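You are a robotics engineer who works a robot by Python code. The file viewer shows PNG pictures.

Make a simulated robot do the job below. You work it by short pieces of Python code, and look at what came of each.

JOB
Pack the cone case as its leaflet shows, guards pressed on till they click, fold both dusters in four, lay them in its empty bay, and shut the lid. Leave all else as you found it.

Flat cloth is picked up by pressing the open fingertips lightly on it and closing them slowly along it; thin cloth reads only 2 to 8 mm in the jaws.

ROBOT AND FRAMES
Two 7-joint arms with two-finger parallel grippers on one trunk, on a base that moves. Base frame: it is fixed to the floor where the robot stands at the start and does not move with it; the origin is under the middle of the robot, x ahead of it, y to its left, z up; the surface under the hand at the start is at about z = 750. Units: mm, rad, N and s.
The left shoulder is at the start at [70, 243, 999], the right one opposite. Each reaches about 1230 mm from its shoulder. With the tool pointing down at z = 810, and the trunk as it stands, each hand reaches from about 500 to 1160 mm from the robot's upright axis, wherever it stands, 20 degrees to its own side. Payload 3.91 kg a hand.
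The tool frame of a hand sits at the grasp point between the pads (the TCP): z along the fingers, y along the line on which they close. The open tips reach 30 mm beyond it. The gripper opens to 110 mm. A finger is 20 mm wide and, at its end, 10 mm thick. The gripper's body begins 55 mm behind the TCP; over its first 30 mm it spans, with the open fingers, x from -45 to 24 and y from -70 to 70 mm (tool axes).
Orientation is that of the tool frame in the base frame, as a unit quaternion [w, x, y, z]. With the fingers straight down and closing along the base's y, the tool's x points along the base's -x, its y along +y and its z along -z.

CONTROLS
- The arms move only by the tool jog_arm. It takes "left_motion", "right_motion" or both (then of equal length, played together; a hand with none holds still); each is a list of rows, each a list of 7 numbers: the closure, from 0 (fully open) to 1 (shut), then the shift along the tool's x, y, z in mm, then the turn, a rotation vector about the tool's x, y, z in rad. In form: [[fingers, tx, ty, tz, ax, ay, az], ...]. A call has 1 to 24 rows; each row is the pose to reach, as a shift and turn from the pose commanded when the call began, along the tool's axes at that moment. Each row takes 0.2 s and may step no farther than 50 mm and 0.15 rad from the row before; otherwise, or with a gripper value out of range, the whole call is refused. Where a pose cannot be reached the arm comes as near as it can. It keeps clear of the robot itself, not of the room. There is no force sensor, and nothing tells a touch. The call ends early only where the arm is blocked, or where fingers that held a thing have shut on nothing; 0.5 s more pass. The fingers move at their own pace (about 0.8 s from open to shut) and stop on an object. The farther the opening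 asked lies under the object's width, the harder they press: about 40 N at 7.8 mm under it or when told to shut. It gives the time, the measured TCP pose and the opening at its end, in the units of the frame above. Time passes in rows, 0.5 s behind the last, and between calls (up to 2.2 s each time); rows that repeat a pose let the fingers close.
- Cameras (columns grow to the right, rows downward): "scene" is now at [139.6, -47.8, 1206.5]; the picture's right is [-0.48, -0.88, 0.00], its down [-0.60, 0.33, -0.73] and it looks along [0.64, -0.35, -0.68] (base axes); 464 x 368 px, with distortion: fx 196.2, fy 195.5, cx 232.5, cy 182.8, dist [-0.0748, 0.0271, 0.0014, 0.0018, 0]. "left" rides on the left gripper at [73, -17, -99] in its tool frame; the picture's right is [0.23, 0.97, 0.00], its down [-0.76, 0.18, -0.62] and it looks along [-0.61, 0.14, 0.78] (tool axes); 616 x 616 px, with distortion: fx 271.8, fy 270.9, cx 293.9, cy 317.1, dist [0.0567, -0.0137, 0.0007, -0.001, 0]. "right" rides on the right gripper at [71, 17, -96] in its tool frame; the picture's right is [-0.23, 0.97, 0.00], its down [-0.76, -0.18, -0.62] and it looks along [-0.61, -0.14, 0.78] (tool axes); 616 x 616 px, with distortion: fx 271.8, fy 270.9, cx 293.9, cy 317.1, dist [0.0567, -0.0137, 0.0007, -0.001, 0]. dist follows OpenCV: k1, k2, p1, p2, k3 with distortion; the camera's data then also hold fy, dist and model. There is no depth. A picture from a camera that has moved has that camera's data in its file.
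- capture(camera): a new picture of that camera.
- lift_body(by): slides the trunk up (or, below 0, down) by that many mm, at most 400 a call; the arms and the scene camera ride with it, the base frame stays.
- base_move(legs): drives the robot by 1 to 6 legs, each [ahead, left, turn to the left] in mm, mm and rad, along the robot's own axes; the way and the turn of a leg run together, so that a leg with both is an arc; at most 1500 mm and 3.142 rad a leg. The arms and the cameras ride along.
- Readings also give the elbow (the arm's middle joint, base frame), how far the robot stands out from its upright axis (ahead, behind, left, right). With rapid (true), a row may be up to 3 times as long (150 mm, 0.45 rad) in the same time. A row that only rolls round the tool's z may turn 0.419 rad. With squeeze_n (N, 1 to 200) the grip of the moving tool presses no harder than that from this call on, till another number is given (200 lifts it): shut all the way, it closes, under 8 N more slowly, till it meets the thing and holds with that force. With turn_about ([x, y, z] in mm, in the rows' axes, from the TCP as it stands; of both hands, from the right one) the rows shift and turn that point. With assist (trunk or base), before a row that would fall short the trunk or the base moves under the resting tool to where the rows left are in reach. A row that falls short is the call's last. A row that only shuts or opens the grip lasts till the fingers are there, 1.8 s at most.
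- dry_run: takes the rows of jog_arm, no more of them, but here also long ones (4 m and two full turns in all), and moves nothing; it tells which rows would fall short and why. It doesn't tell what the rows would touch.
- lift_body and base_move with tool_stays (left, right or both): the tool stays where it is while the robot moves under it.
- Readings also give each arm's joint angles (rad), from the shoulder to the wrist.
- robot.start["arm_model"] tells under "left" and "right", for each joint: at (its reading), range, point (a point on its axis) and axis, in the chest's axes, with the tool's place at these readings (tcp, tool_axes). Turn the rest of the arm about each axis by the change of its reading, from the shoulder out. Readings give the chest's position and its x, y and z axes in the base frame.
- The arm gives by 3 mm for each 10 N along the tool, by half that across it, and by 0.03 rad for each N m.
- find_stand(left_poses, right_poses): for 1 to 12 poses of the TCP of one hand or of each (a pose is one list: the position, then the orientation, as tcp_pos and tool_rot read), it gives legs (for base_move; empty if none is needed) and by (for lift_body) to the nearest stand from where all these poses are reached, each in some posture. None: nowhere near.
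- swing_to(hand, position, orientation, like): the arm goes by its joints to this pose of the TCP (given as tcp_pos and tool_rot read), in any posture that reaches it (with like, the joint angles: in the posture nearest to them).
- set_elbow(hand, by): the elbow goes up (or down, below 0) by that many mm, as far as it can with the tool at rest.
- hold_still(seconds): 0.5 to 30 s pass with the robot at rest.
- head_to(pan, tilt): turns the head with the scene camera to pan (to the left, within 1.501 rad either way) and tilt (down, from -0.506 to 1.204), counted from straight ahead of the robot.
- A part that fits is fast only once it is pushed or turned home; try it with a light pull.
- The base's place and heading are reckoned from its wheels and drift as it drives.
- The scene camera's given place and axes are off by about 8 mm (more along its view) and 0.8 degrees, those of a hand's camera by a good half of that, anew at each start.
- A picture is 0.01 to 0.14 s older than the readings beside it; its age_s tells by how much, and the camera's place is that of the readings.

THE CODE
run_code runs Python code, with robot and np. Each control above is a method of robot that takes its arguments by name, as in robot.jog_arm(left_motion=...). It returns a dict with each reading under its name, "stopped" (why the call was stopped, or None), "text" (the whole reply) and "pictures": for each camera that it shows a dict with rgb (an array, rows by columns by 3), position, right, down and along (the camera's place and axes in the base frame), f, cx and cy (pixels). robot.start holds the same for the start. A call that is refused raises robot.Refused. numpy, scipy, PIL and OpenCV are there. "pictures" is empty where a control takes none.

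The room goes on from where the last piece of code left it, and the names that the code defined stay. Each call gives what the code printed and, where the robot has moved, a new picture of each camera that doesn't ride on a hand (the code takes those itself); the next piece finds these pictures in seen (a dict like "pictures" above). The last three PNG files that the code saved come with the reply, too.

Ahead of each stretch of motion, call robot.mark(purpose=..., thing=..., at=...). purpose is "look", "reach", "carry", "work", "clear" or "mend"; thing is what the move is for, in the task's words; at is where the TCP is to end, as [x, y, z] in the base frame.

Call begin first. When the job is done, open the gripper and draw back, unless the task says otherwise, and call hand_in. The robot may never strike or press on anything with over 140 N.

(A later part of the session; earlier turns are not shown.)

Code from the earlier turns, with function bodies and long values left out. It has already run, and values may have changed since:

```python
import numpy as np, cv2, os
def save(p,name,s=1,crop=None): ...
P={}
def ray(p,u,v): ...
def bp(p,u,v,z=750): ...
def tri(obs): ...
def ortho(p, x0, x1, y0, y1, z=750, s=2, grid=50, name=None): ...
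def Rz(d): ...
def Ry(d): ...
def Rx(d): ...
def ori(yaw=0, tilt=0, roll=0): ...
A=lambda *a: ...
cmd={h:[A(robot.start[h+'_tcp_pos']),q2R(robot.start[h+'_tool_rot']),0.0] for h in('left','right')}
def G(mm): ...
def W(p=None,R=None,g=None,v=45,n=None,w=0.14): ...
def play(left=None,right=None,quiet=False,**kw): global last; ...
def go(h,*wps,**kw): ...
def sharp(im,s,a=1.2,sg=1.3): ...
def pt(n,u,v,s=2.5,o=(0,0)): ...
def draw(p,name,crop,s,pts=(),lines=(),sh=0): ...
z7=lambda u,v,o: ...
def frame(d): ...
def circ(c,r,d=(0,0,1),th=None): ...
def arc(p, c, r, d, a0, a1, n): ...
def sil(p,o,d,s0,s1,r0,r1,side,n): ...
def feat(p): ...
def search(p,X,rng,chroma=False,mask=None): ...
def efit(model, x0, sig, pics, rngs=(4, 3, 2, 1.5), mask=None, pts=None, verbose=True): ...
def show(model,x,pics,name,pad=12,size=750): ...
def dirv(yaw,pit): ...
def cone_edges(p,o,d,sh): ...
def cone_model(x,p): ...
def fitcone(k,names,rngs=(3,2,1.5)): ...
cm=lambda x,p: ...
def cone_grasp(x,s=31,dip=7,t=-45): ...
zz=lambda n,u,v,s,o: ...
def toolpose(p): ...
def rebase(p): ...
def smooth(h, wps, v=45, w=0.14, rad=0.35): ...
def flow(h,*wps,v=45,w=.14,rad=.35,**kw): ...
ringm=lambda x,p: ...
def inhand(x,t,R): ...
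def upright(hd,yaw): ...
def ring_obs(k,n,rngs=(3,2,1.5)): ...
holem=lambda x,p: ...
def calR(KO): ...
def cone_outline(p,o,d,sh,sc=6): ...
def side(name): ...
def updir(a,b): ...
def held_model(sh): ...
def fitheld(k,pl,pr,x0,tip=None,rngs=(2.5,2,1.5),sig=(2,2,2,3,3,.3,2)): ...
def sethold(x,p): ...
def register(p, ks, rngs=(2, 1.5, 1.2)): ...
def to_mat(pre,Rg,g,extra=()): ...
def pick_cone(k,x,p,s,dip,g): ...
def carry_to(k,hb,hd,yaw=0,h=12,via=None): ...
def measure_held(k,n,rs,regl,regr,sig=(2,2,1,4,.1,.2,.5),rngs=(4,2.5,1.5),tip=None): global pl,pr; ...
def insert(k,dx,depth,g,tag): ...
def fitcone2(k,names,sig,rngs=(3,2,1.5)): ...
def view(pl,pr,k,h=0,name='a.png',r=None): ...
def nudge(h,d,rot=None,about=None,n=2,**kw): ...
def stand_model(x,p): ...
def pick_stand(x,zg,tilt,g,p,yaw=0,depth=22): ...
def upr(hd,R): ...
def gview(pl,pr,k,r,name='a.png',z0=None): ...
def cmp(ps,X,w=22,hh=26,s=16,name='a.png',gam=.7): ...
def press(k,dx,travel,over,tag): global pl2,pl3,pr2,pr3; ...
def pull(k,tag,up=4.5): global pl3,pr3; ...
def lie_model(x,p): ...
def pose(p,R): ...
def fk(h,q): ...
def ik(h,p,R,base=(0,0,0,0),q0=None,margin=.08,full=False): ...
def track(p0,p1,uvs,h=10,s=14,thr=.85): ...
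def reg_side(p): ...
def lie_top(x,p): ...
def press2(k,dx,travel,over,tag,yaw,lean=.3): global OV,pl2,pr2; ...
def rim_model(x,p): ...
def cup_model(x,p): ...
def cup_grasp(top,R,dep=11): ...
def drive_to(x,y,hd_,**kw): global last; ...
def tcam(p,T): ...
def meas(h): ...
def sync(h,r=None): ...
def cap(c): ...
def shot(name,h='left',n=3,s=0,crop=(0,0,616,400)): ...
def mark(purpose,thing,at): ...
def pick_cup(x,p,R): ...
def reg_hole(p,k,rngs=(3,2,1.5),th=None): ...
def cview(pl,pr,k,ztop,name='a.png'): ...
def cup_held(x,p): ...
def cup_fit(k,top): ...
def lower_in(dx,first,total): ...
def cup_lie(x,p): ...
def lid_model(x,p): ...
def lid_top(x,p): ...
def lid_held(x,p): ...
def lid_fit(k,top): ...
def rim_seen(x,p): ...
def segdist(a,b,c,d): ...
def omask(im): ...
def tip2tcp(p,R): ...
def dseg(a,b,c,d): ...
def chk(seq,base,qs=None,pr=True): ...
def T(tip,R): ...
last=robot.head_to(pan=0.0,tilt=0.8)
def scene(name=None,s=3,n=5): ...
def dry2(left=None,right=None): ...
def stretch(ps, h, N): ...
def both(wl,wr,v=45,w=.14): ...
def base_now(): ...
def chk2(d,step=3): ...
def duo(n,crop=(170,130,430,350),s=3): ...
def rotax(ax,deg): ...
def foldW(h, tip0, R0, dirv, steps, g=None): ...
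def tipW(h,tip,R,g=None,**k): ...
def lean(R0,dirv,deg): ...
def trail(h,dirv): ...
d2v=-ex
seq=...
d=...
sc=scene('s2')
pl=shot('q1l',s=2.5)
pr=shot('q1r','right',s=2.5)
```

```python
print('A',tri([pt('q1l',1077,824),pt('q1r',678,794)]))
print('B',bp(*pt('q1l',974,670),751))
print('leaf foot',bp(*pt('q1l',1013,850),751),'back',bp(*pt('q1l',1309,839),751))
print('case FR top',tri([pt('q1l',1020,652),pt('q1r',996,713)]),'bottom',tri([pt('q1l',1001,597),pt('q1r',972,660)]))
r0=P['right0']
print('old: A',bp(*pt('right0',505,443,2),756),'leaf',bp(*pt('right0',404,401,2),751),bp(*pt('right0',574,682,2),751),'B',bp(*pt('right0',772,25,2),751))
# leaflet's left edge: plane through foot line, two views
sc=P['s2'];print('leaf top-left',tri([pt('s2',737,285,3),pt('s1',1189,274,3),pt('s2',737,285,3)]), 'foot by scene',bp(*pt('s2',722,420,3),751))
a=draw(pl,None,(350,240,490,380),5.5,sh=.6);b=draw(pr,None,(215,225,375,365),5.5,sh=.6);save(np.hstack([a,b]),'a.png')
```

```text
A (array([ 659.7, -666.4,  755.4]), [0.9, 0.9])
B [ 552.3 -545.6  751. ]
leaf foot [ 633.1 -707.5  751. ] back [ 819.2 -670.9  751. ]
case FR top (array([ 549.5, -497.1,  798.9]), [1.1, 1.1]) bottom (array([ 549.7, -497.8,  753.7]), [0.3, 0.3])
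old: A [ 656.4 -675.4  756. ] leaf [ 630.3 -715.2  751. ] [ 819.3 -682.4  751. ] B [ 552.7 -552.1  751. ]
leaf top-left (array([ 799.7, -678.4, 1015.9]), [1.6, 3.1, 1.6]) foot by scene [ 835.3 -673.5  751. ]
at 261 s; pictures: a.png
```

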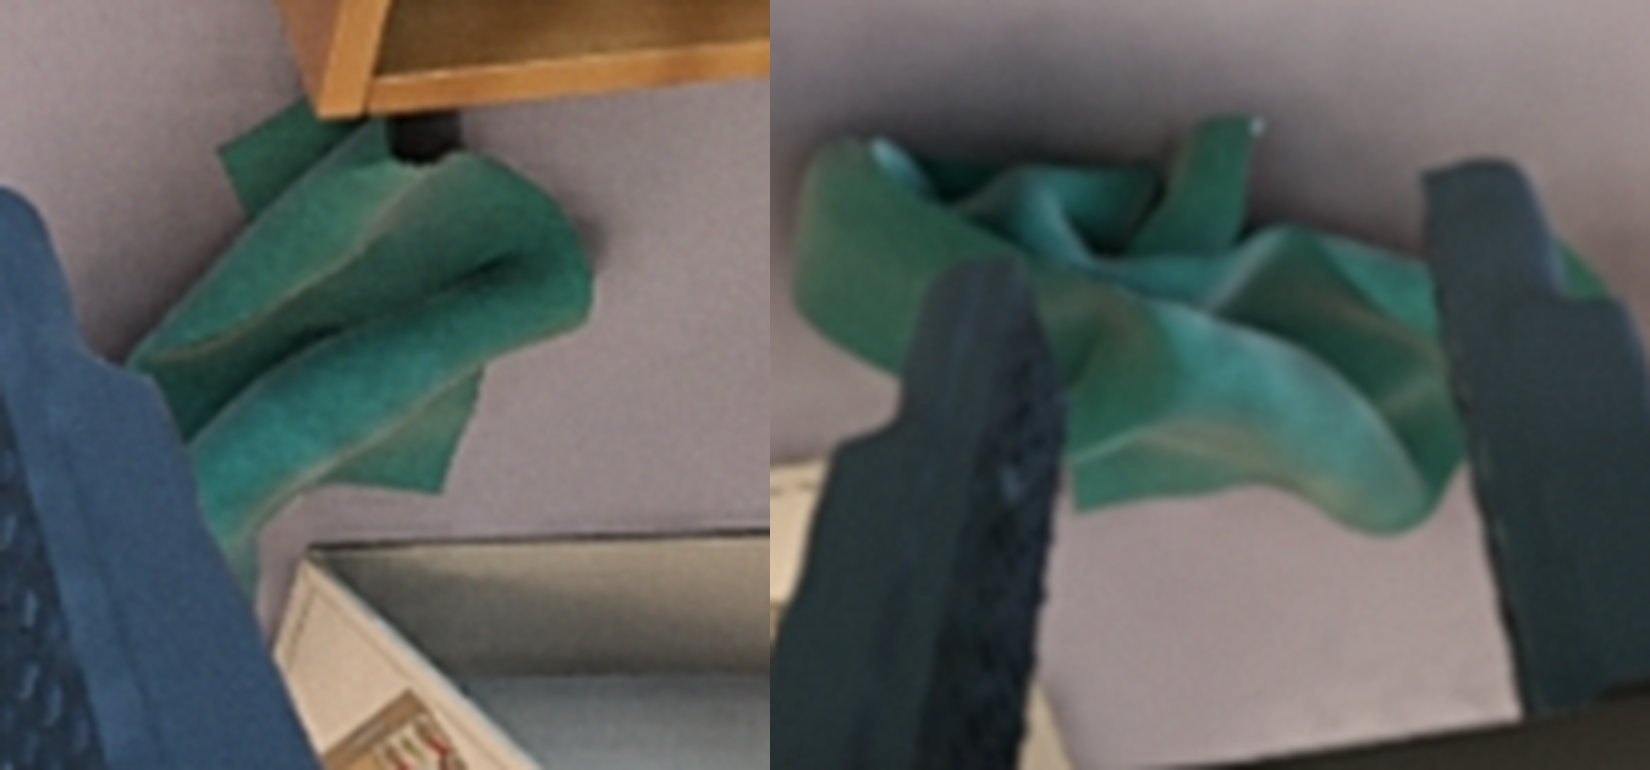

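```python
LEAF=[(A(633,-707,751),A(790,-677,1016)),(A(790,-677,1016),A(860,-1092,1016)),(A(711,-692,883),A(780,-1107,883)),(A(672,-700,817),A(740,-1115,817))]
off={h:A(0,0,0.) for h in('left','right')}
RA=ori(-93,8)
ps=smooth('right',[W((540,-640,930),ori(-55,8),G(34)),tipW('right',(630,-647,845),ori(-90,8)),tipW('right',(645,-649,805),RA)])
dry2(right=ps);chk2(dict(right=ps),4)
mark('reach','green duster',(645,-645,782))
play(right=ps);print(last['right_joint angles'],last['right_elbow'])
pl=shot('q2l');pr=shot('q2r','right',s=2.5);save(draw(pl,None,(330,240,616,400),4,sh=.5),'a.png')
```

```text
15 every row is in reach
3 | r e0 j4 2.01 j5 1.49 j6 -1.37 j7 1.25 elb [143, -1027, 1218] obs 304
7 | r e0 j4 1.86 j5 1.48 j6 -1.42 j7 1.74 elb [183, -995, 1209] obs 245
11 | r e0 j4 1.63 j5 1.50 j6 -1.44 j7 2.17 elb [230, -951, 1185] obs 164
14 | r e0 j4 1.43 j5 1.49 j6 -1.42 j7 2.37 elb [261, -913, 1147] obs 95
right tcp [ 646.4 -644.2  834.8] err [1.2 0.6 0.1] rot err(deg) [-0.3  0.3  0.1] gap 34.0 t 265.1
[1.566, 0.429, -1.817, 1.445, 1.489, -1.426, 2.384] [266.0, -910.0, 1153.0]
at 265 s; pictures: scene, q2r.png, a.png
```

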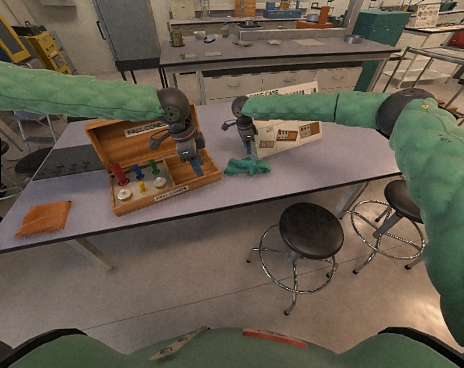

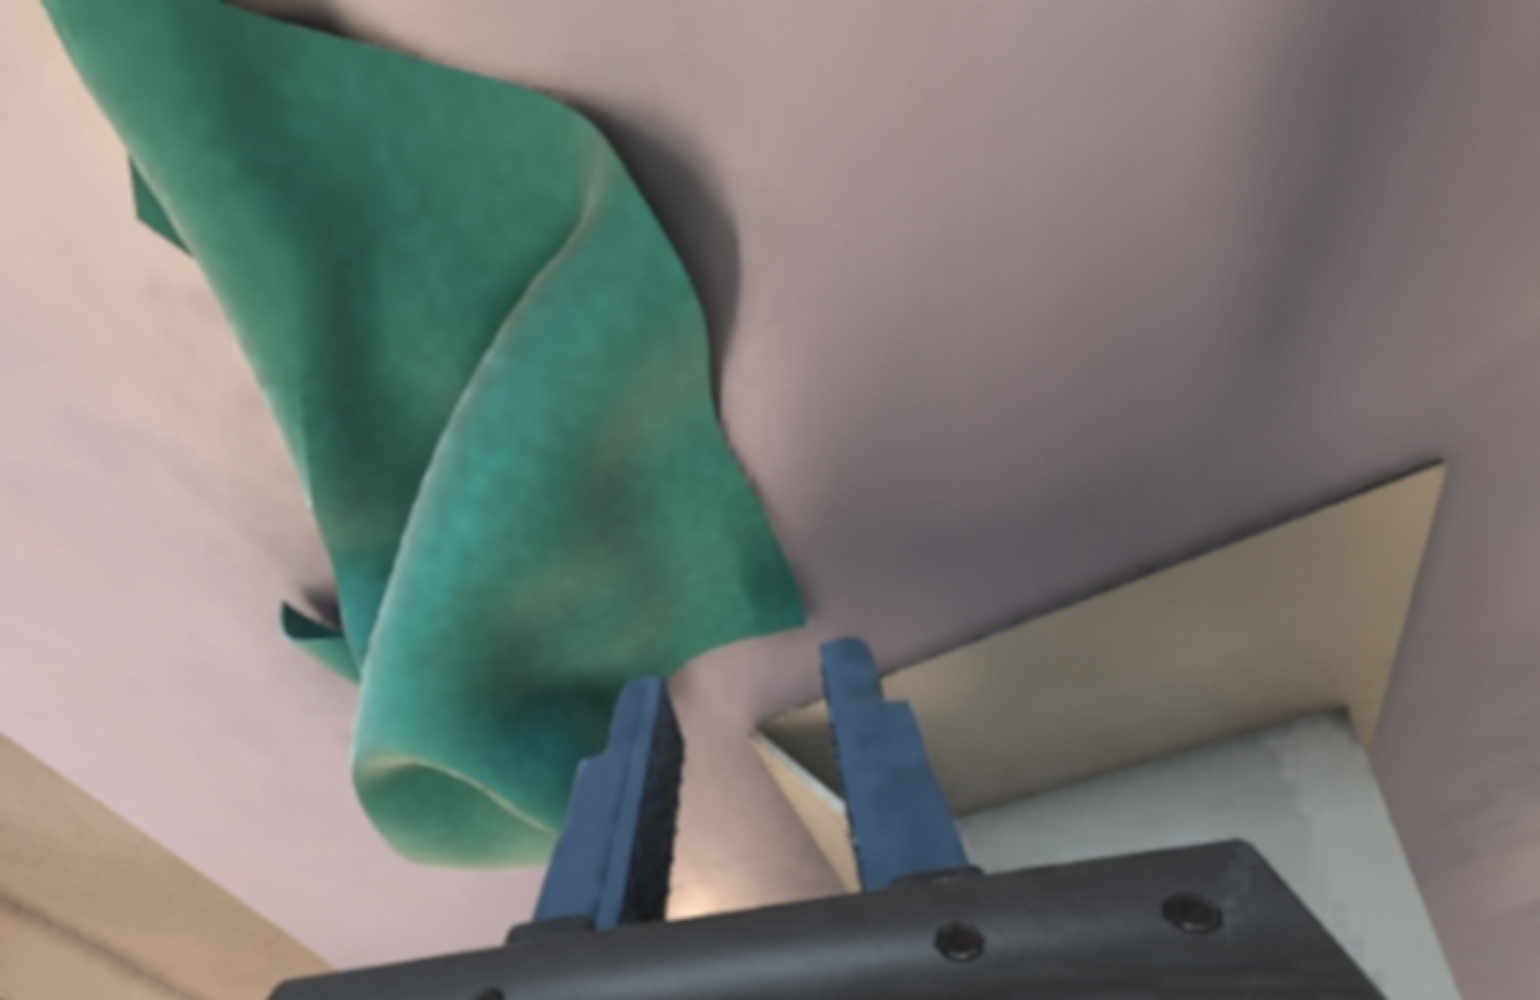

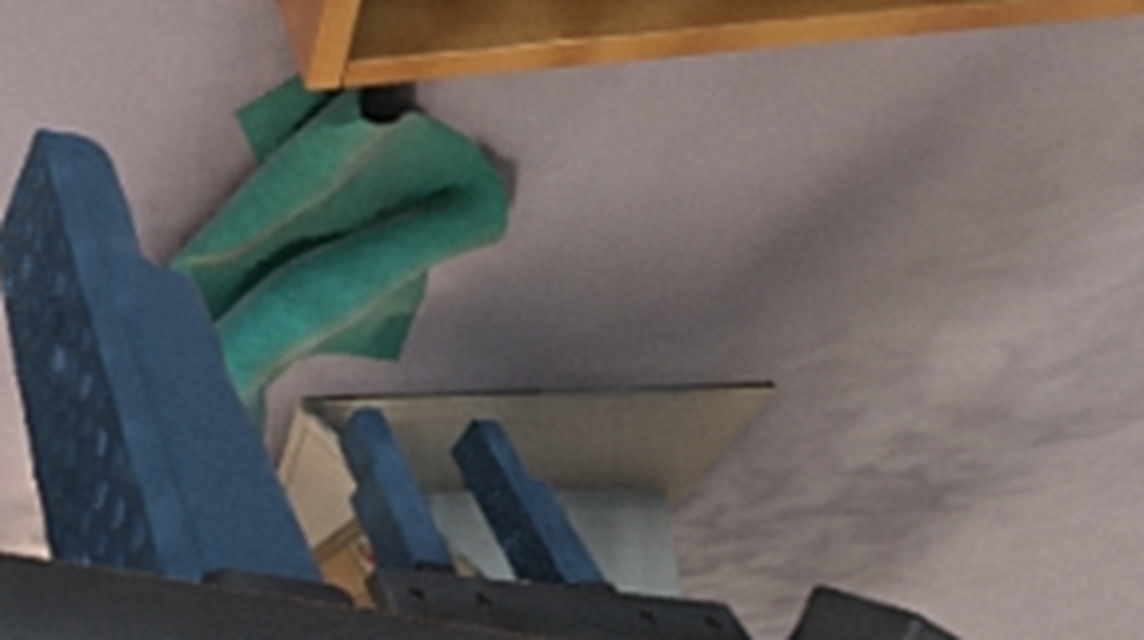

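```python
print(tri([pt('q2r',806,624),pt('q1r',678,794),pt('q1l',1077,824)]))
for u,v in[(806,624),(780,545),(750,480),(718,415),(740,640),(680,668)]: print(bp(*pt('q2r',u,v),751.5))
ortho(pr,520,720,-740,-500,751.5,4,25,'a.png')
```

```text
(array([ 661. , -667.2,  754.5]), [0.8, 1.4, 0.8])
[ 661.6 -669.7  751.5]
[ 659.7 -643.   751.5]
[ 656.2 -623.9  751.5]
[ 652.8 -607.4  751.5]
[ 640.9 -669.4  751.5]
[ 619.8 -674.1  751.5]
at 265 s; pictures: a.png
```

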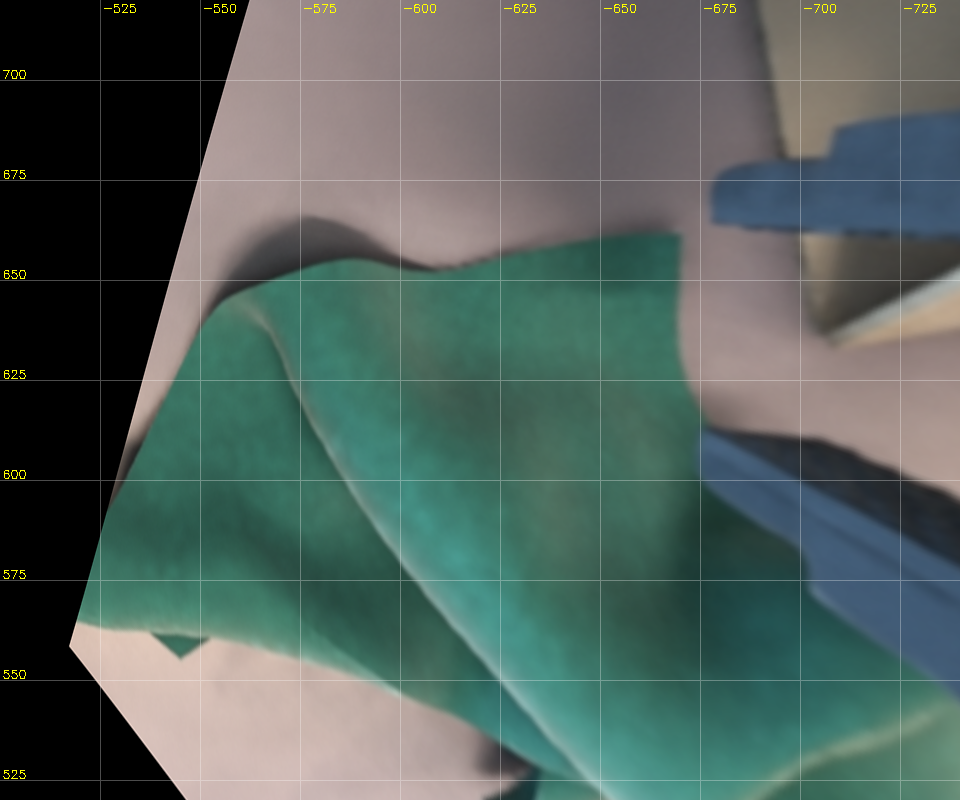

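```python
off['right']=meas('right')[0]-cmd['right'][0]
RAp=lean(ori(-88,7),A(1,0,0.),1.0);tA=A(641.5,-651,749)
go('right',tipW('right',tA+A(0,0,10),RAp,G(42),n=2),tipW('right',tA,RAp,n=2))
mark('work','green duster',tA+A(0,0,33))
go('right',tipW('right',tA-A(5,0,0),RAp,G(0),n=8))
pr=shot('q3r','right');save(draw(pr,None,(200,170,400,350),5,sh=.5),'a.png')
```

```text
right tcp [ 641.6 -647.6  782. ] err [0.9 0.4 3.3] rot err(deg) [-0.3 -0.  -0.2] gap 42.1 t 266.3
right tcp [ 637.6 -647.9  782.3] err [1.9 0.1 3.6] rot err(deg) [0.1 0.1 0.3] gap 1.9 t 269.8
at 270 s; pictures: scene, a.png
```

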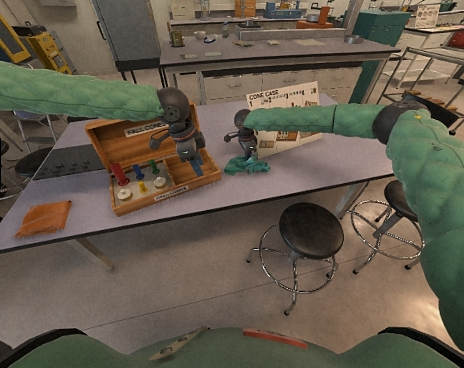

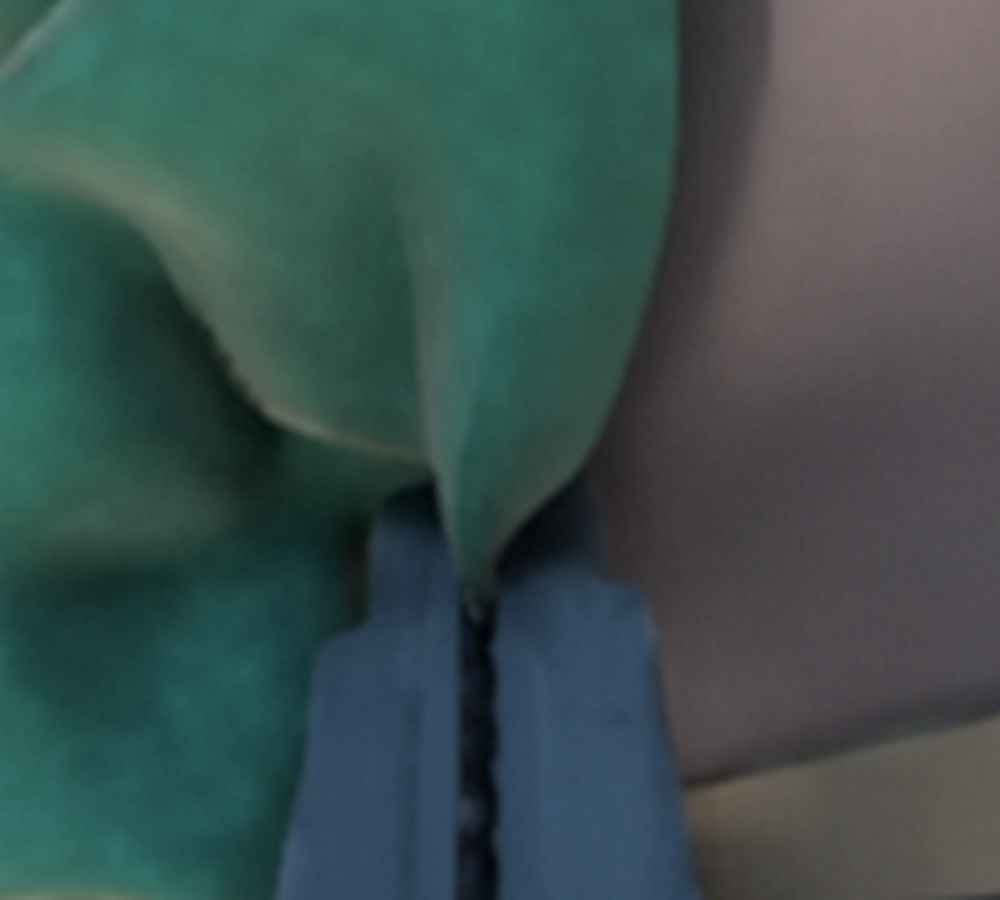

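```python
RA2=ori(-90,0)
mark('work','green duster',(630,-680,940))
flow('right',tipW('right',(636,-654,800),ori(-89,5)),tipW('right',(628,-680,910),RA2),v=32)
pl=shot('q4l',s=2.5);pr=shot('q4r','right',s=2.5);sc=scene(n=8);save(sc,'s.png',8,(190,100,320,210))
```

```text
right tcp [ 627.8 -680.7  940.5] err [ 1.  -0.   0.6] rot err(deg) [-0.2  0.   0.2] gap 1.9 t 271.5
at 272 s; pictures: scene, q4l.png, q4r.png, s.png
```

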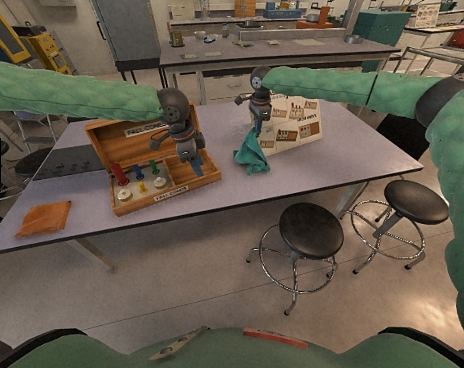

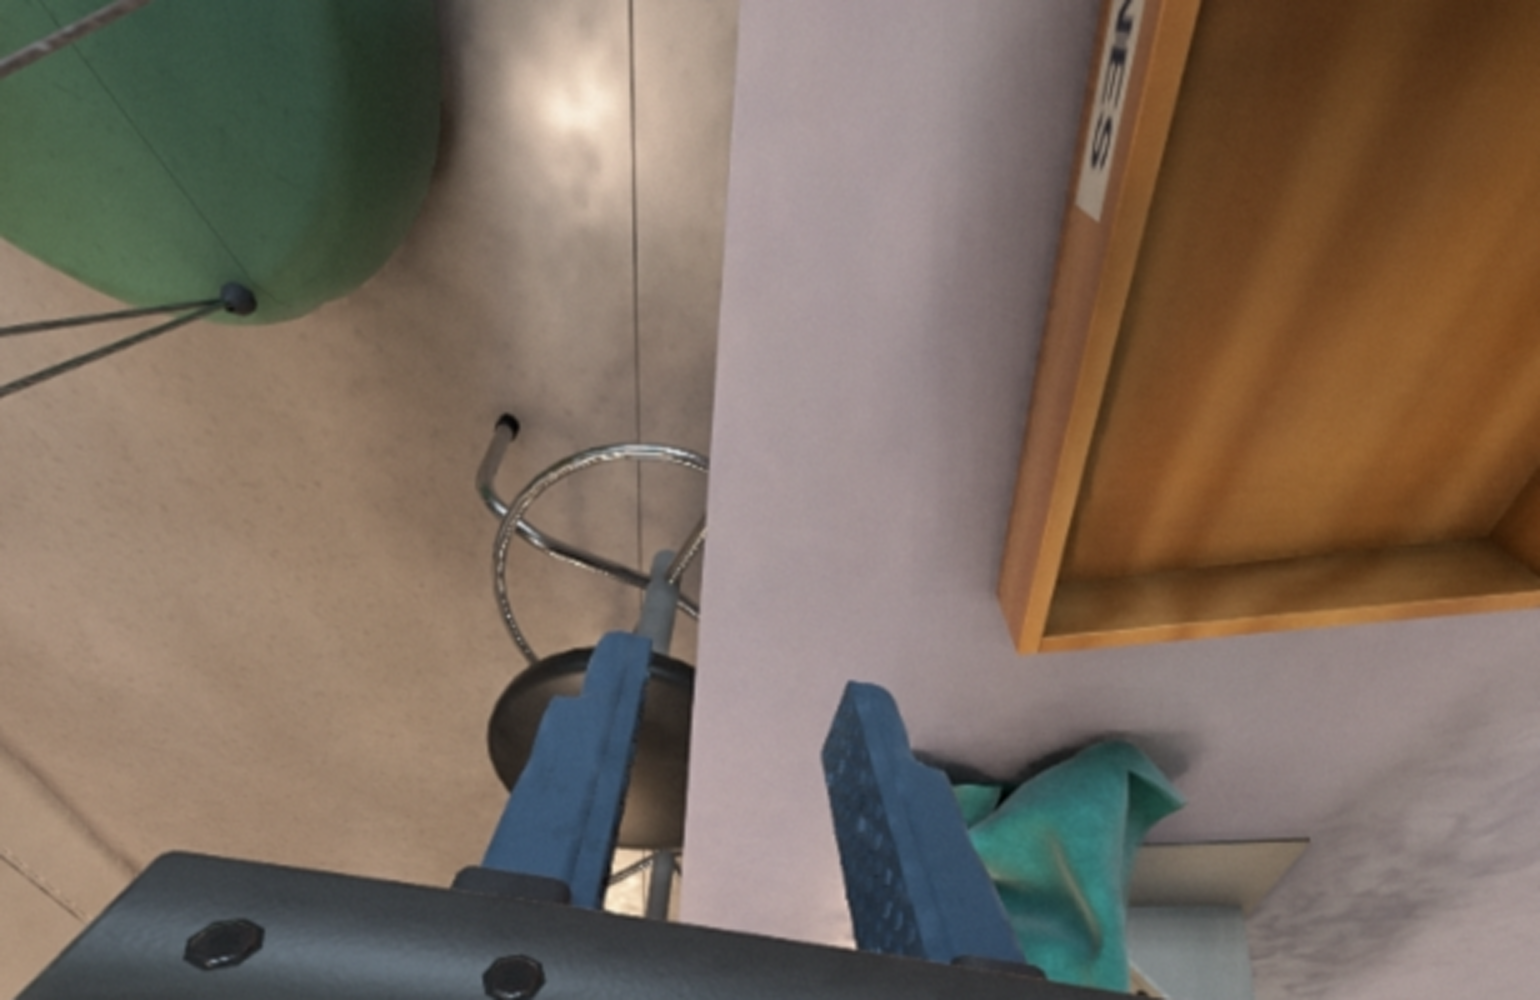

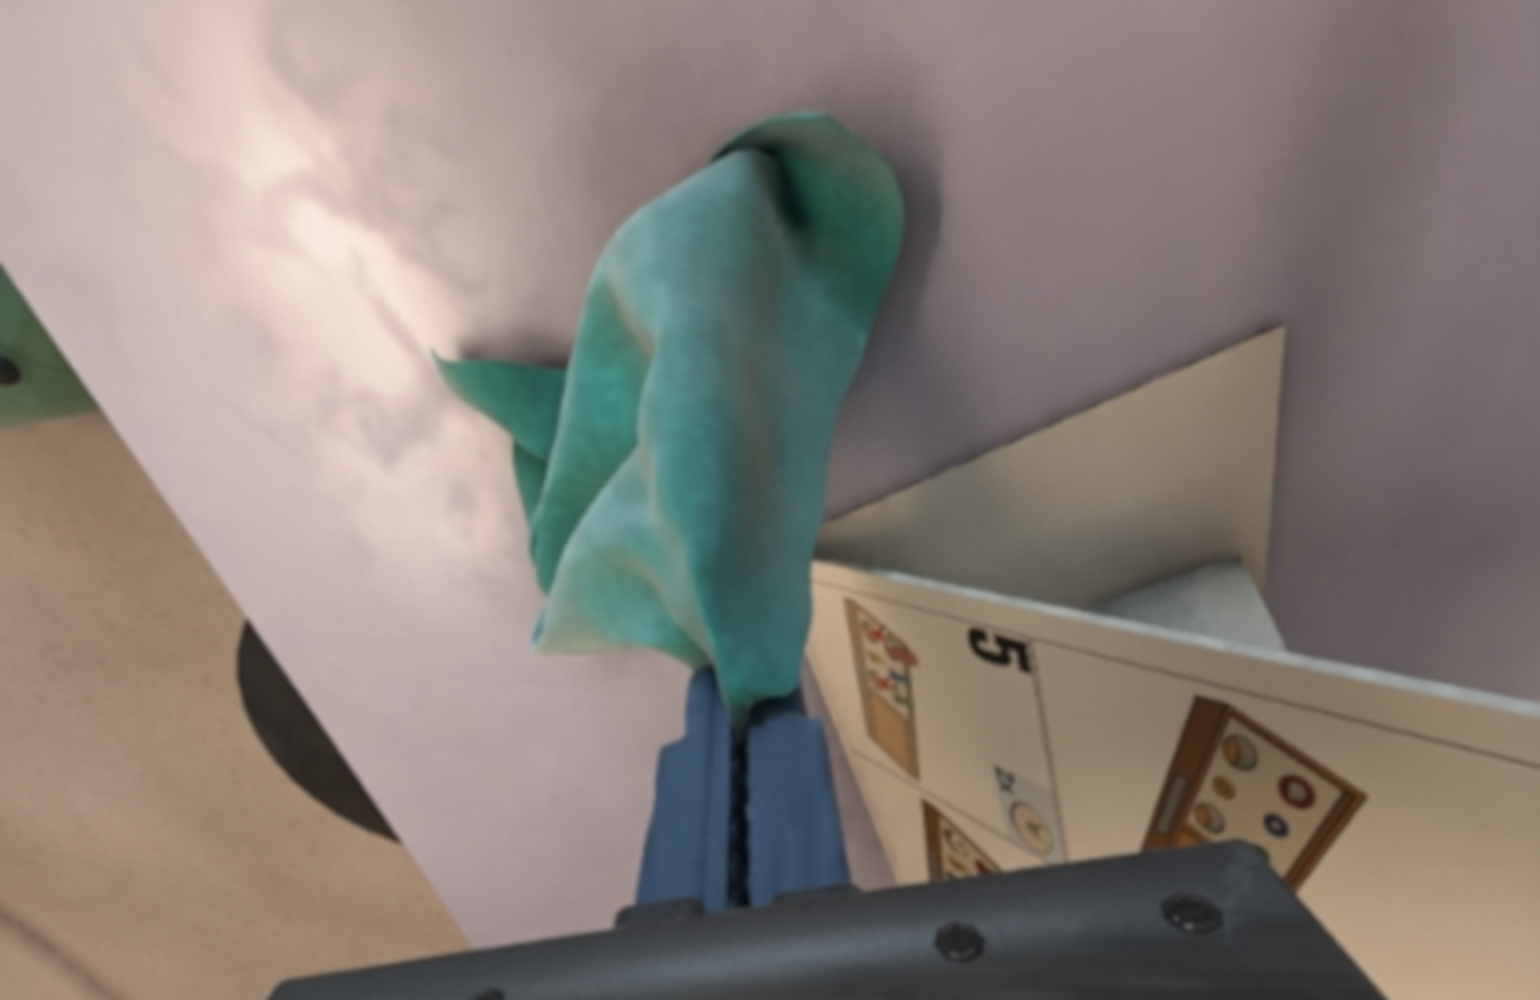

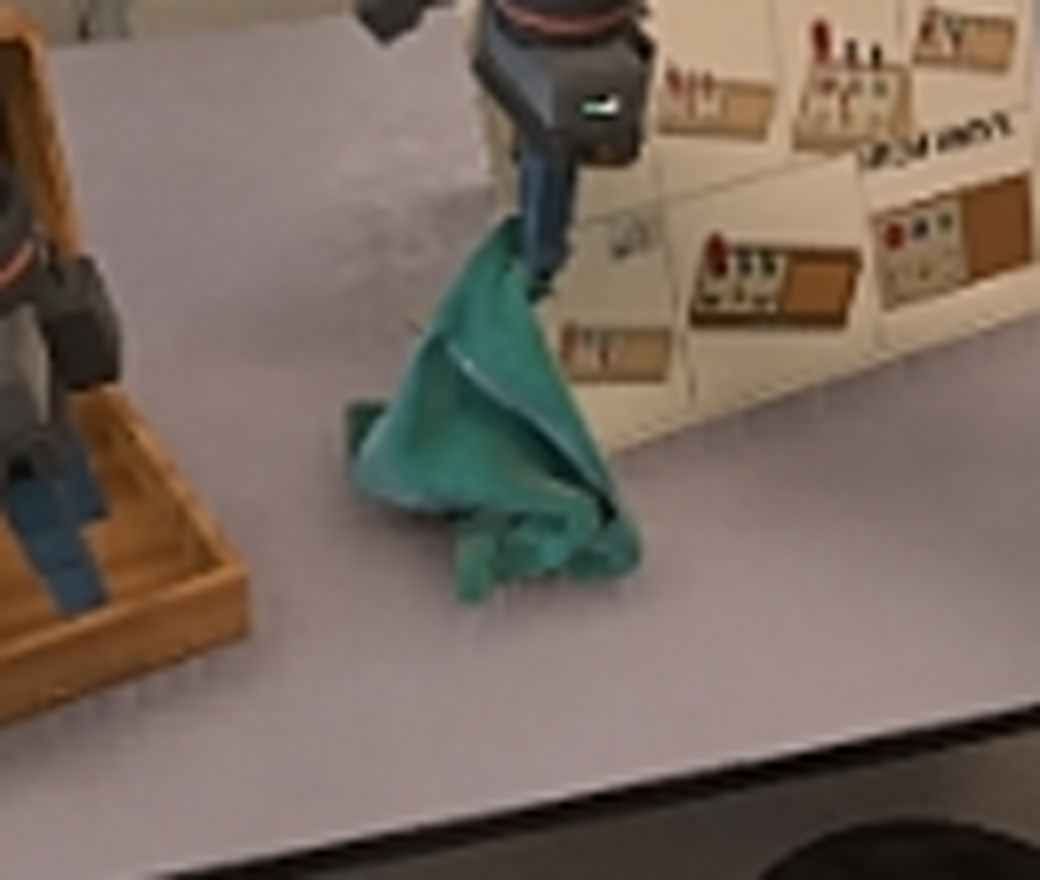

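```python
RA3=ori(-90,-12)
ps=smooth('right',[tipW('right',(580,-705,1020),ori(-90,-6)),tipW('right',(540,-730,1140),RA3)],v=40)
dry2(right=ps);chk2(dict(right=ps),4)
mark('work','green duster',ps[-1][0])
play(right=ps);print(last['right_joint angles'],last['right_elbow'])
pl=shot('q5l',s=2);pr=shot('q5r','right',s=2.5);sc=scene(n=8);P['q5s']=sc;save(sc,'s.png',7,(190,50,330,200))
```

```text
8 every row is in reach
3 | r e0 j4 1.62 j5 1.77 j6 -1.53 j7 2.24 elb [164, -1009, 1226] obs 247
7 | r e0 j4 1.65 j5 1.92 j6 -1.62 j7 2.22 elb [120, -1035, 1262] obs 352
right tcp [ 539.  -735.6 1169.7] err [0.2 1.3 0.4] rot err(deg) [-0.2  0.  -0.1] gap 1.9 t 275.2
[1.815, 0.764, -1.538, 1.662, 1.923, -1.625, 2.232] [126.0, -1033.0, 1266.0]
at 279 s; pictures: scene, q5l.png, q5r.png, s.png
```

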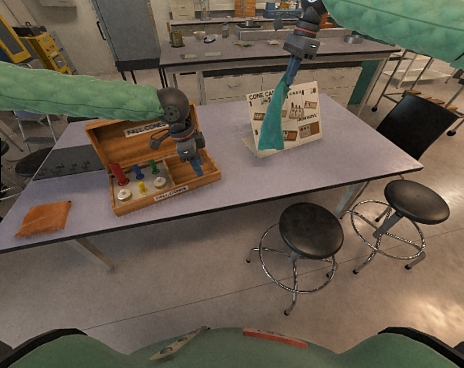

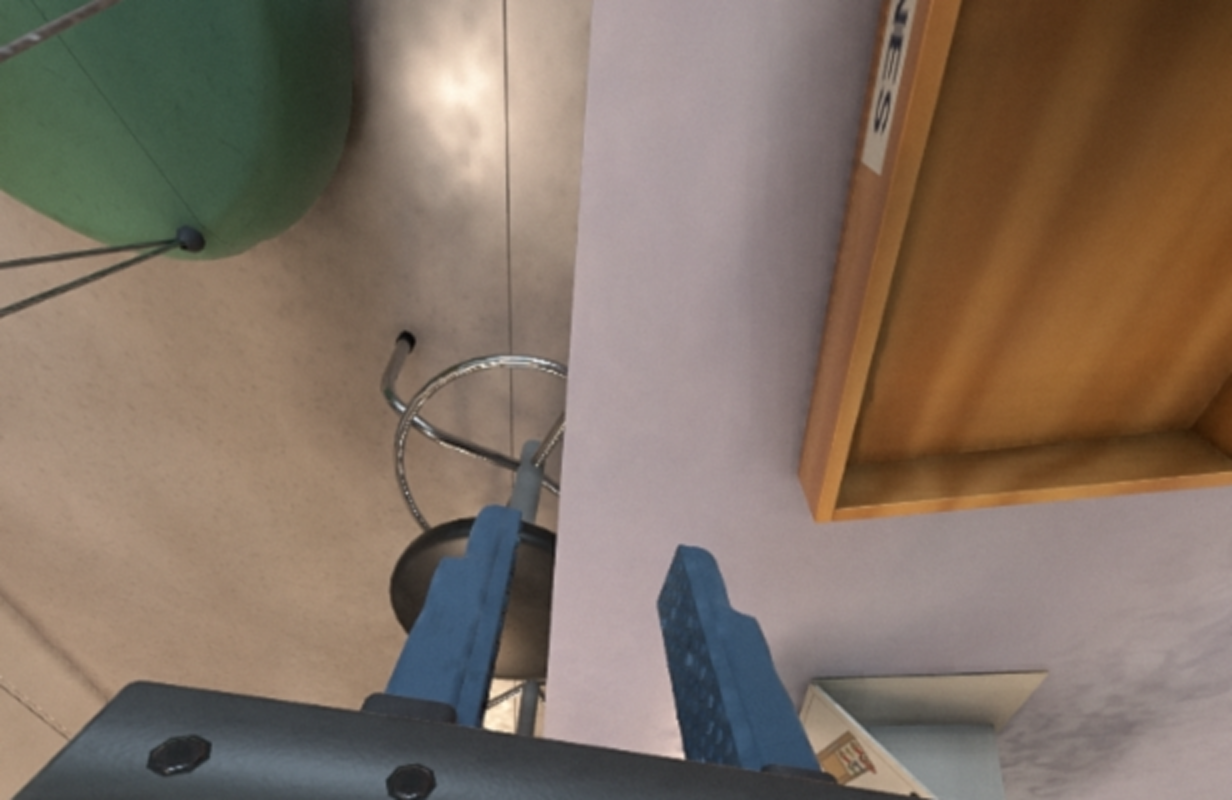

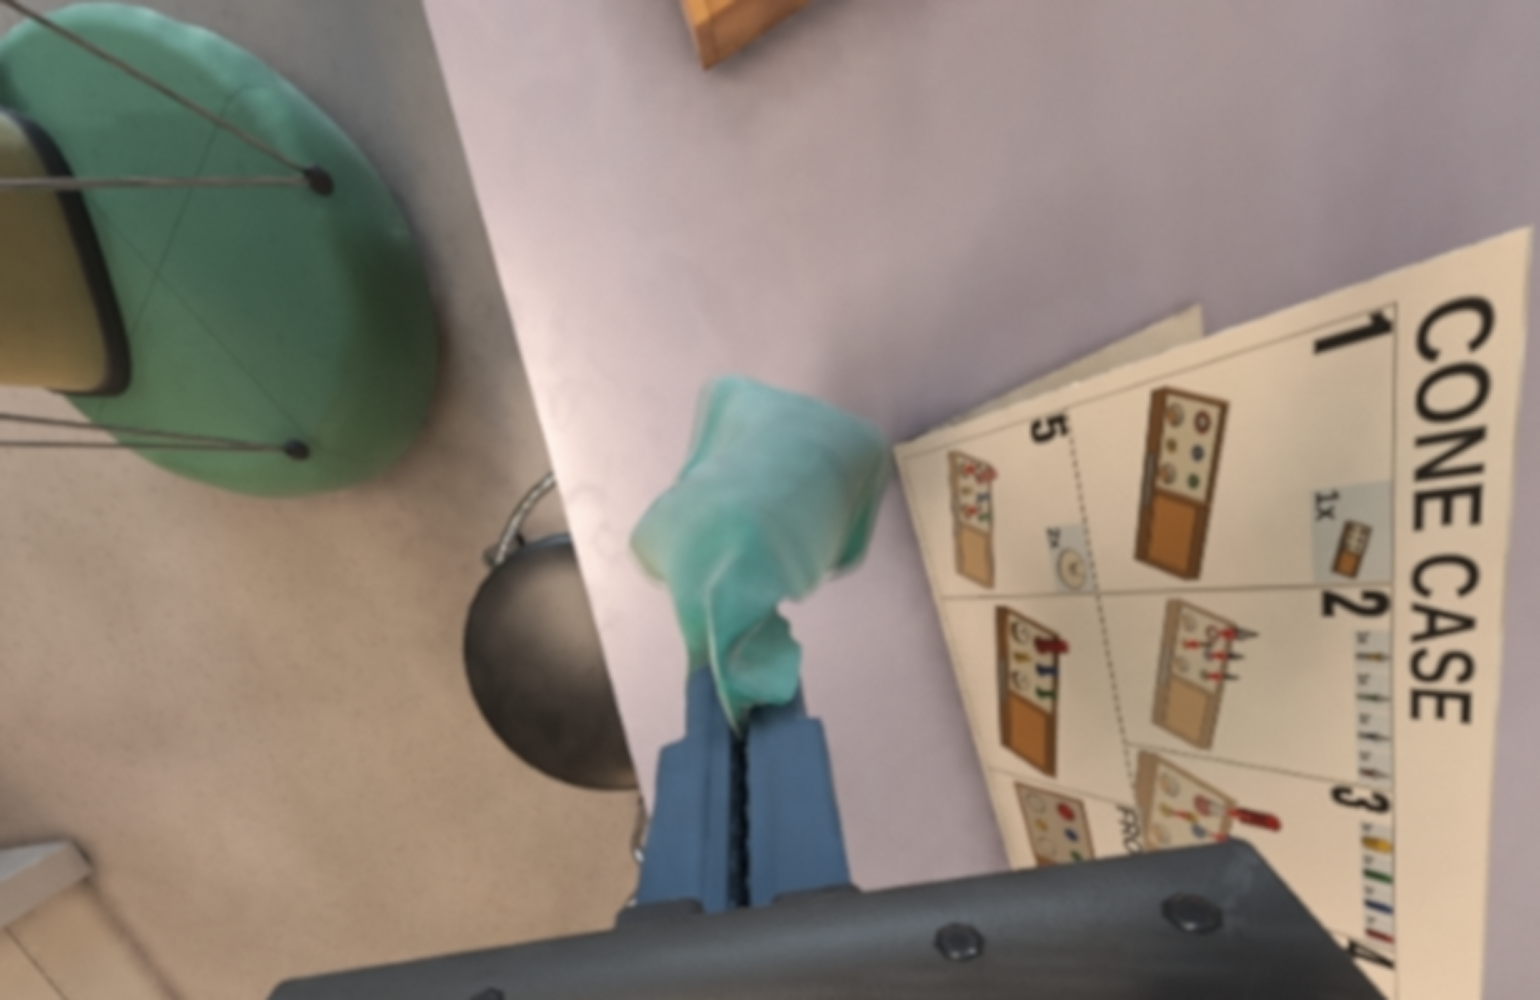

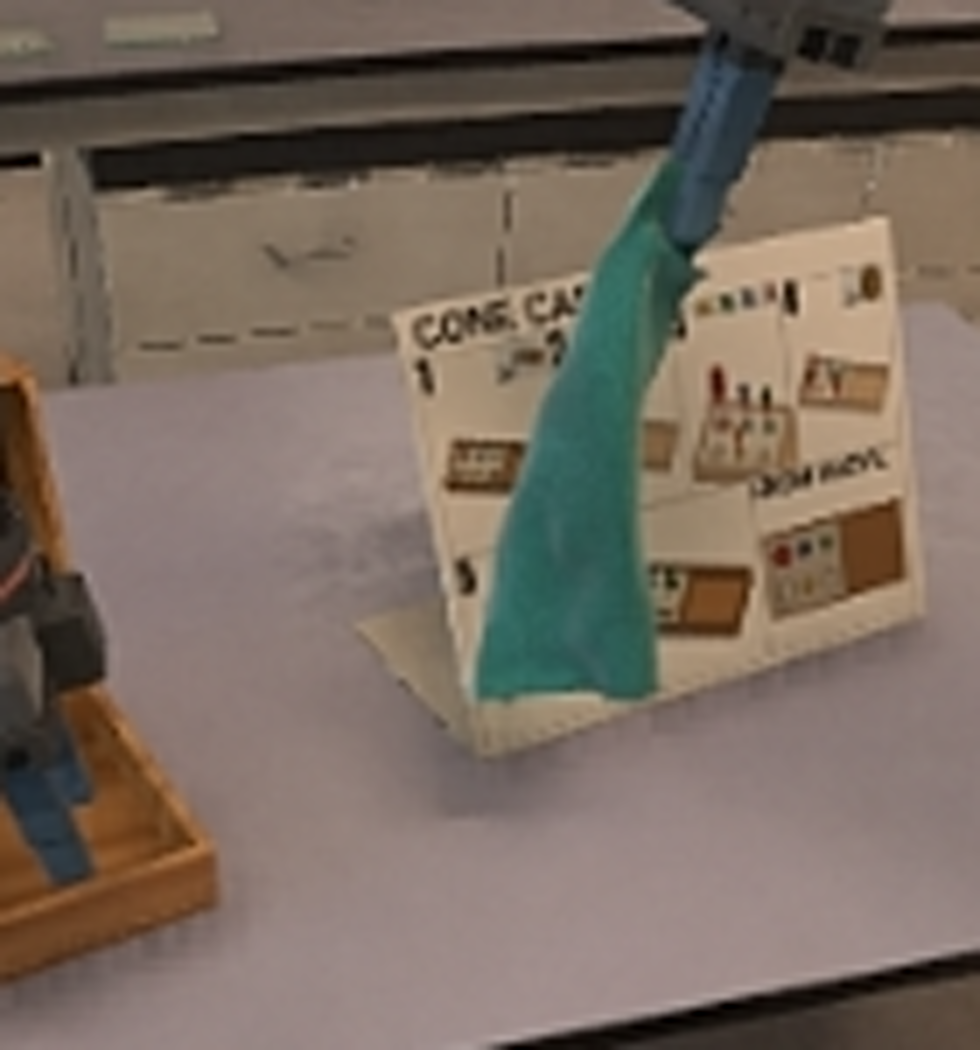

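```python
sc=scene(n=6);P['q6s']=sc;pr=shot('q6r','right',n=2)
save(np.hstack([sharp(sc['rgb'][70:170,240:310],9,.7),draw(pr,None,(220,130,400,310),5,sh=.5)]),'a.png')
for u,v in[(480,697),(655,697),(690,245)]:
    q=pt('q5s',u,v,7,(190,50));r=ray(*q);o=A(q[0]['position']);print([np.round(o+r*(x-o[0])/r[0]) for x in(520,550,580)])
```

```text
[array([ 520., -639.,  917.]), array([ 550., -653.,  893.]), array([ 580., -666.,  869.])]
[array([ 520., -748.,  896.]), array([ 550., -767.,  871.]), array([ 580., -787.,  845.])]
[array([ 520., -715., 1149.]), array([ 550., -733., 1138.]), array([ 580., -751., 1126.])]
at 279 s; pictures: a.png
```

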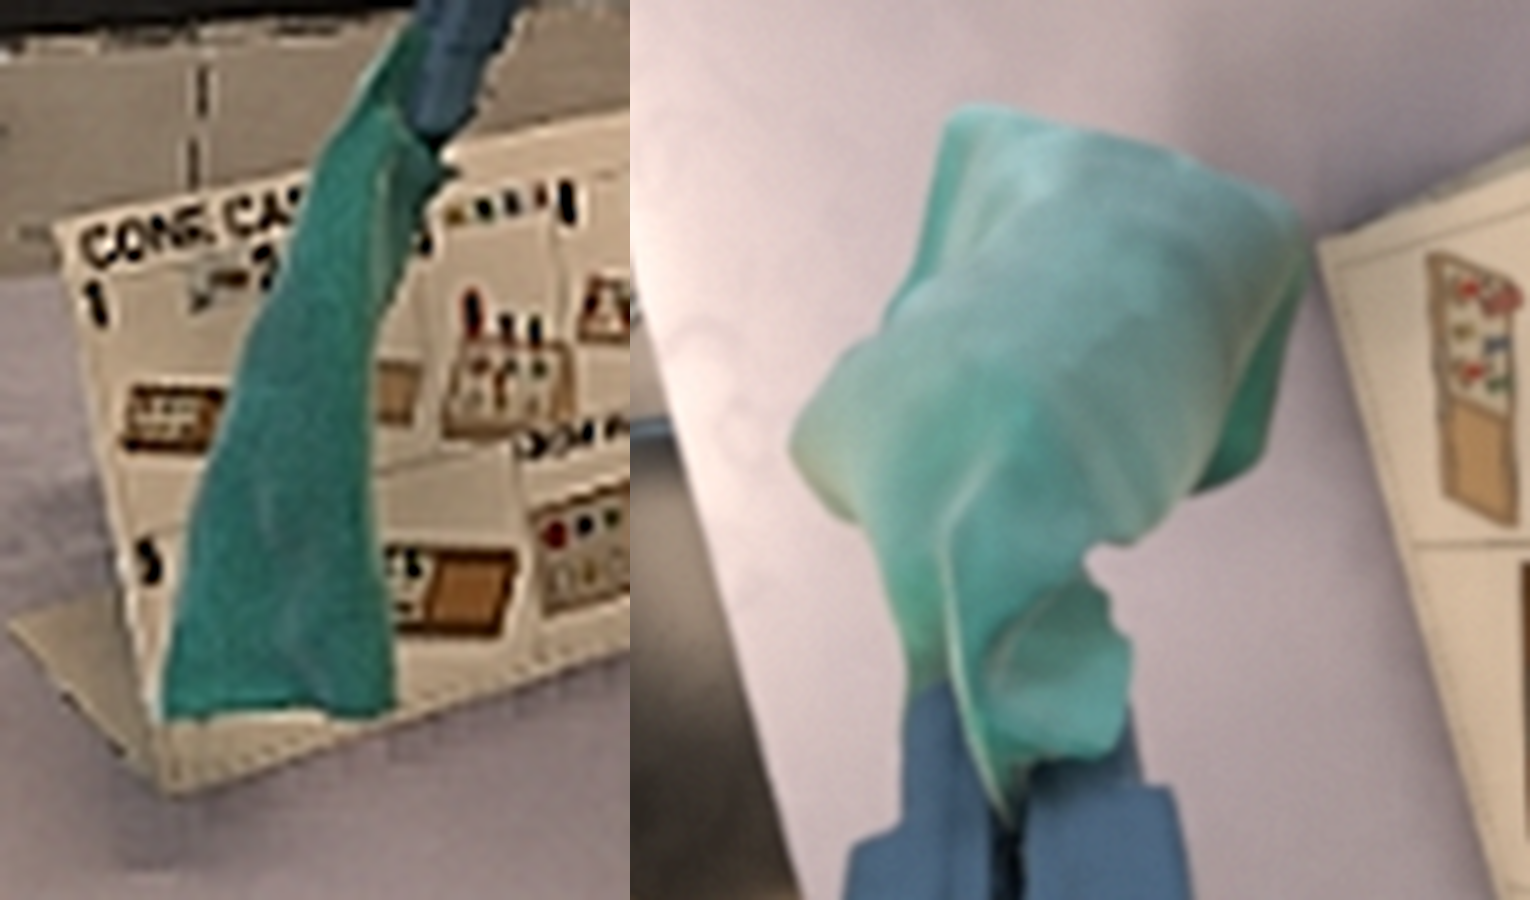

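```python
mark('reach','green duster',(530,-640,900))
flow('left',W((505,-510,915),ori(-95,68),G(70)))
pl=shot('q7l',n=2,s=2.5);sc=scene(n=4);save(sc,'s.png',7,(170,50,330,200))
```

```text
left tcp [ 506.3 -509.3  915. ] err [ 1.3  0.7 -0. ] rot err(deg) [-0.1  0.4  0.1] gap 70.0 t 281.4
at 282 s; pictures: scene, q7l.png, s.png
```

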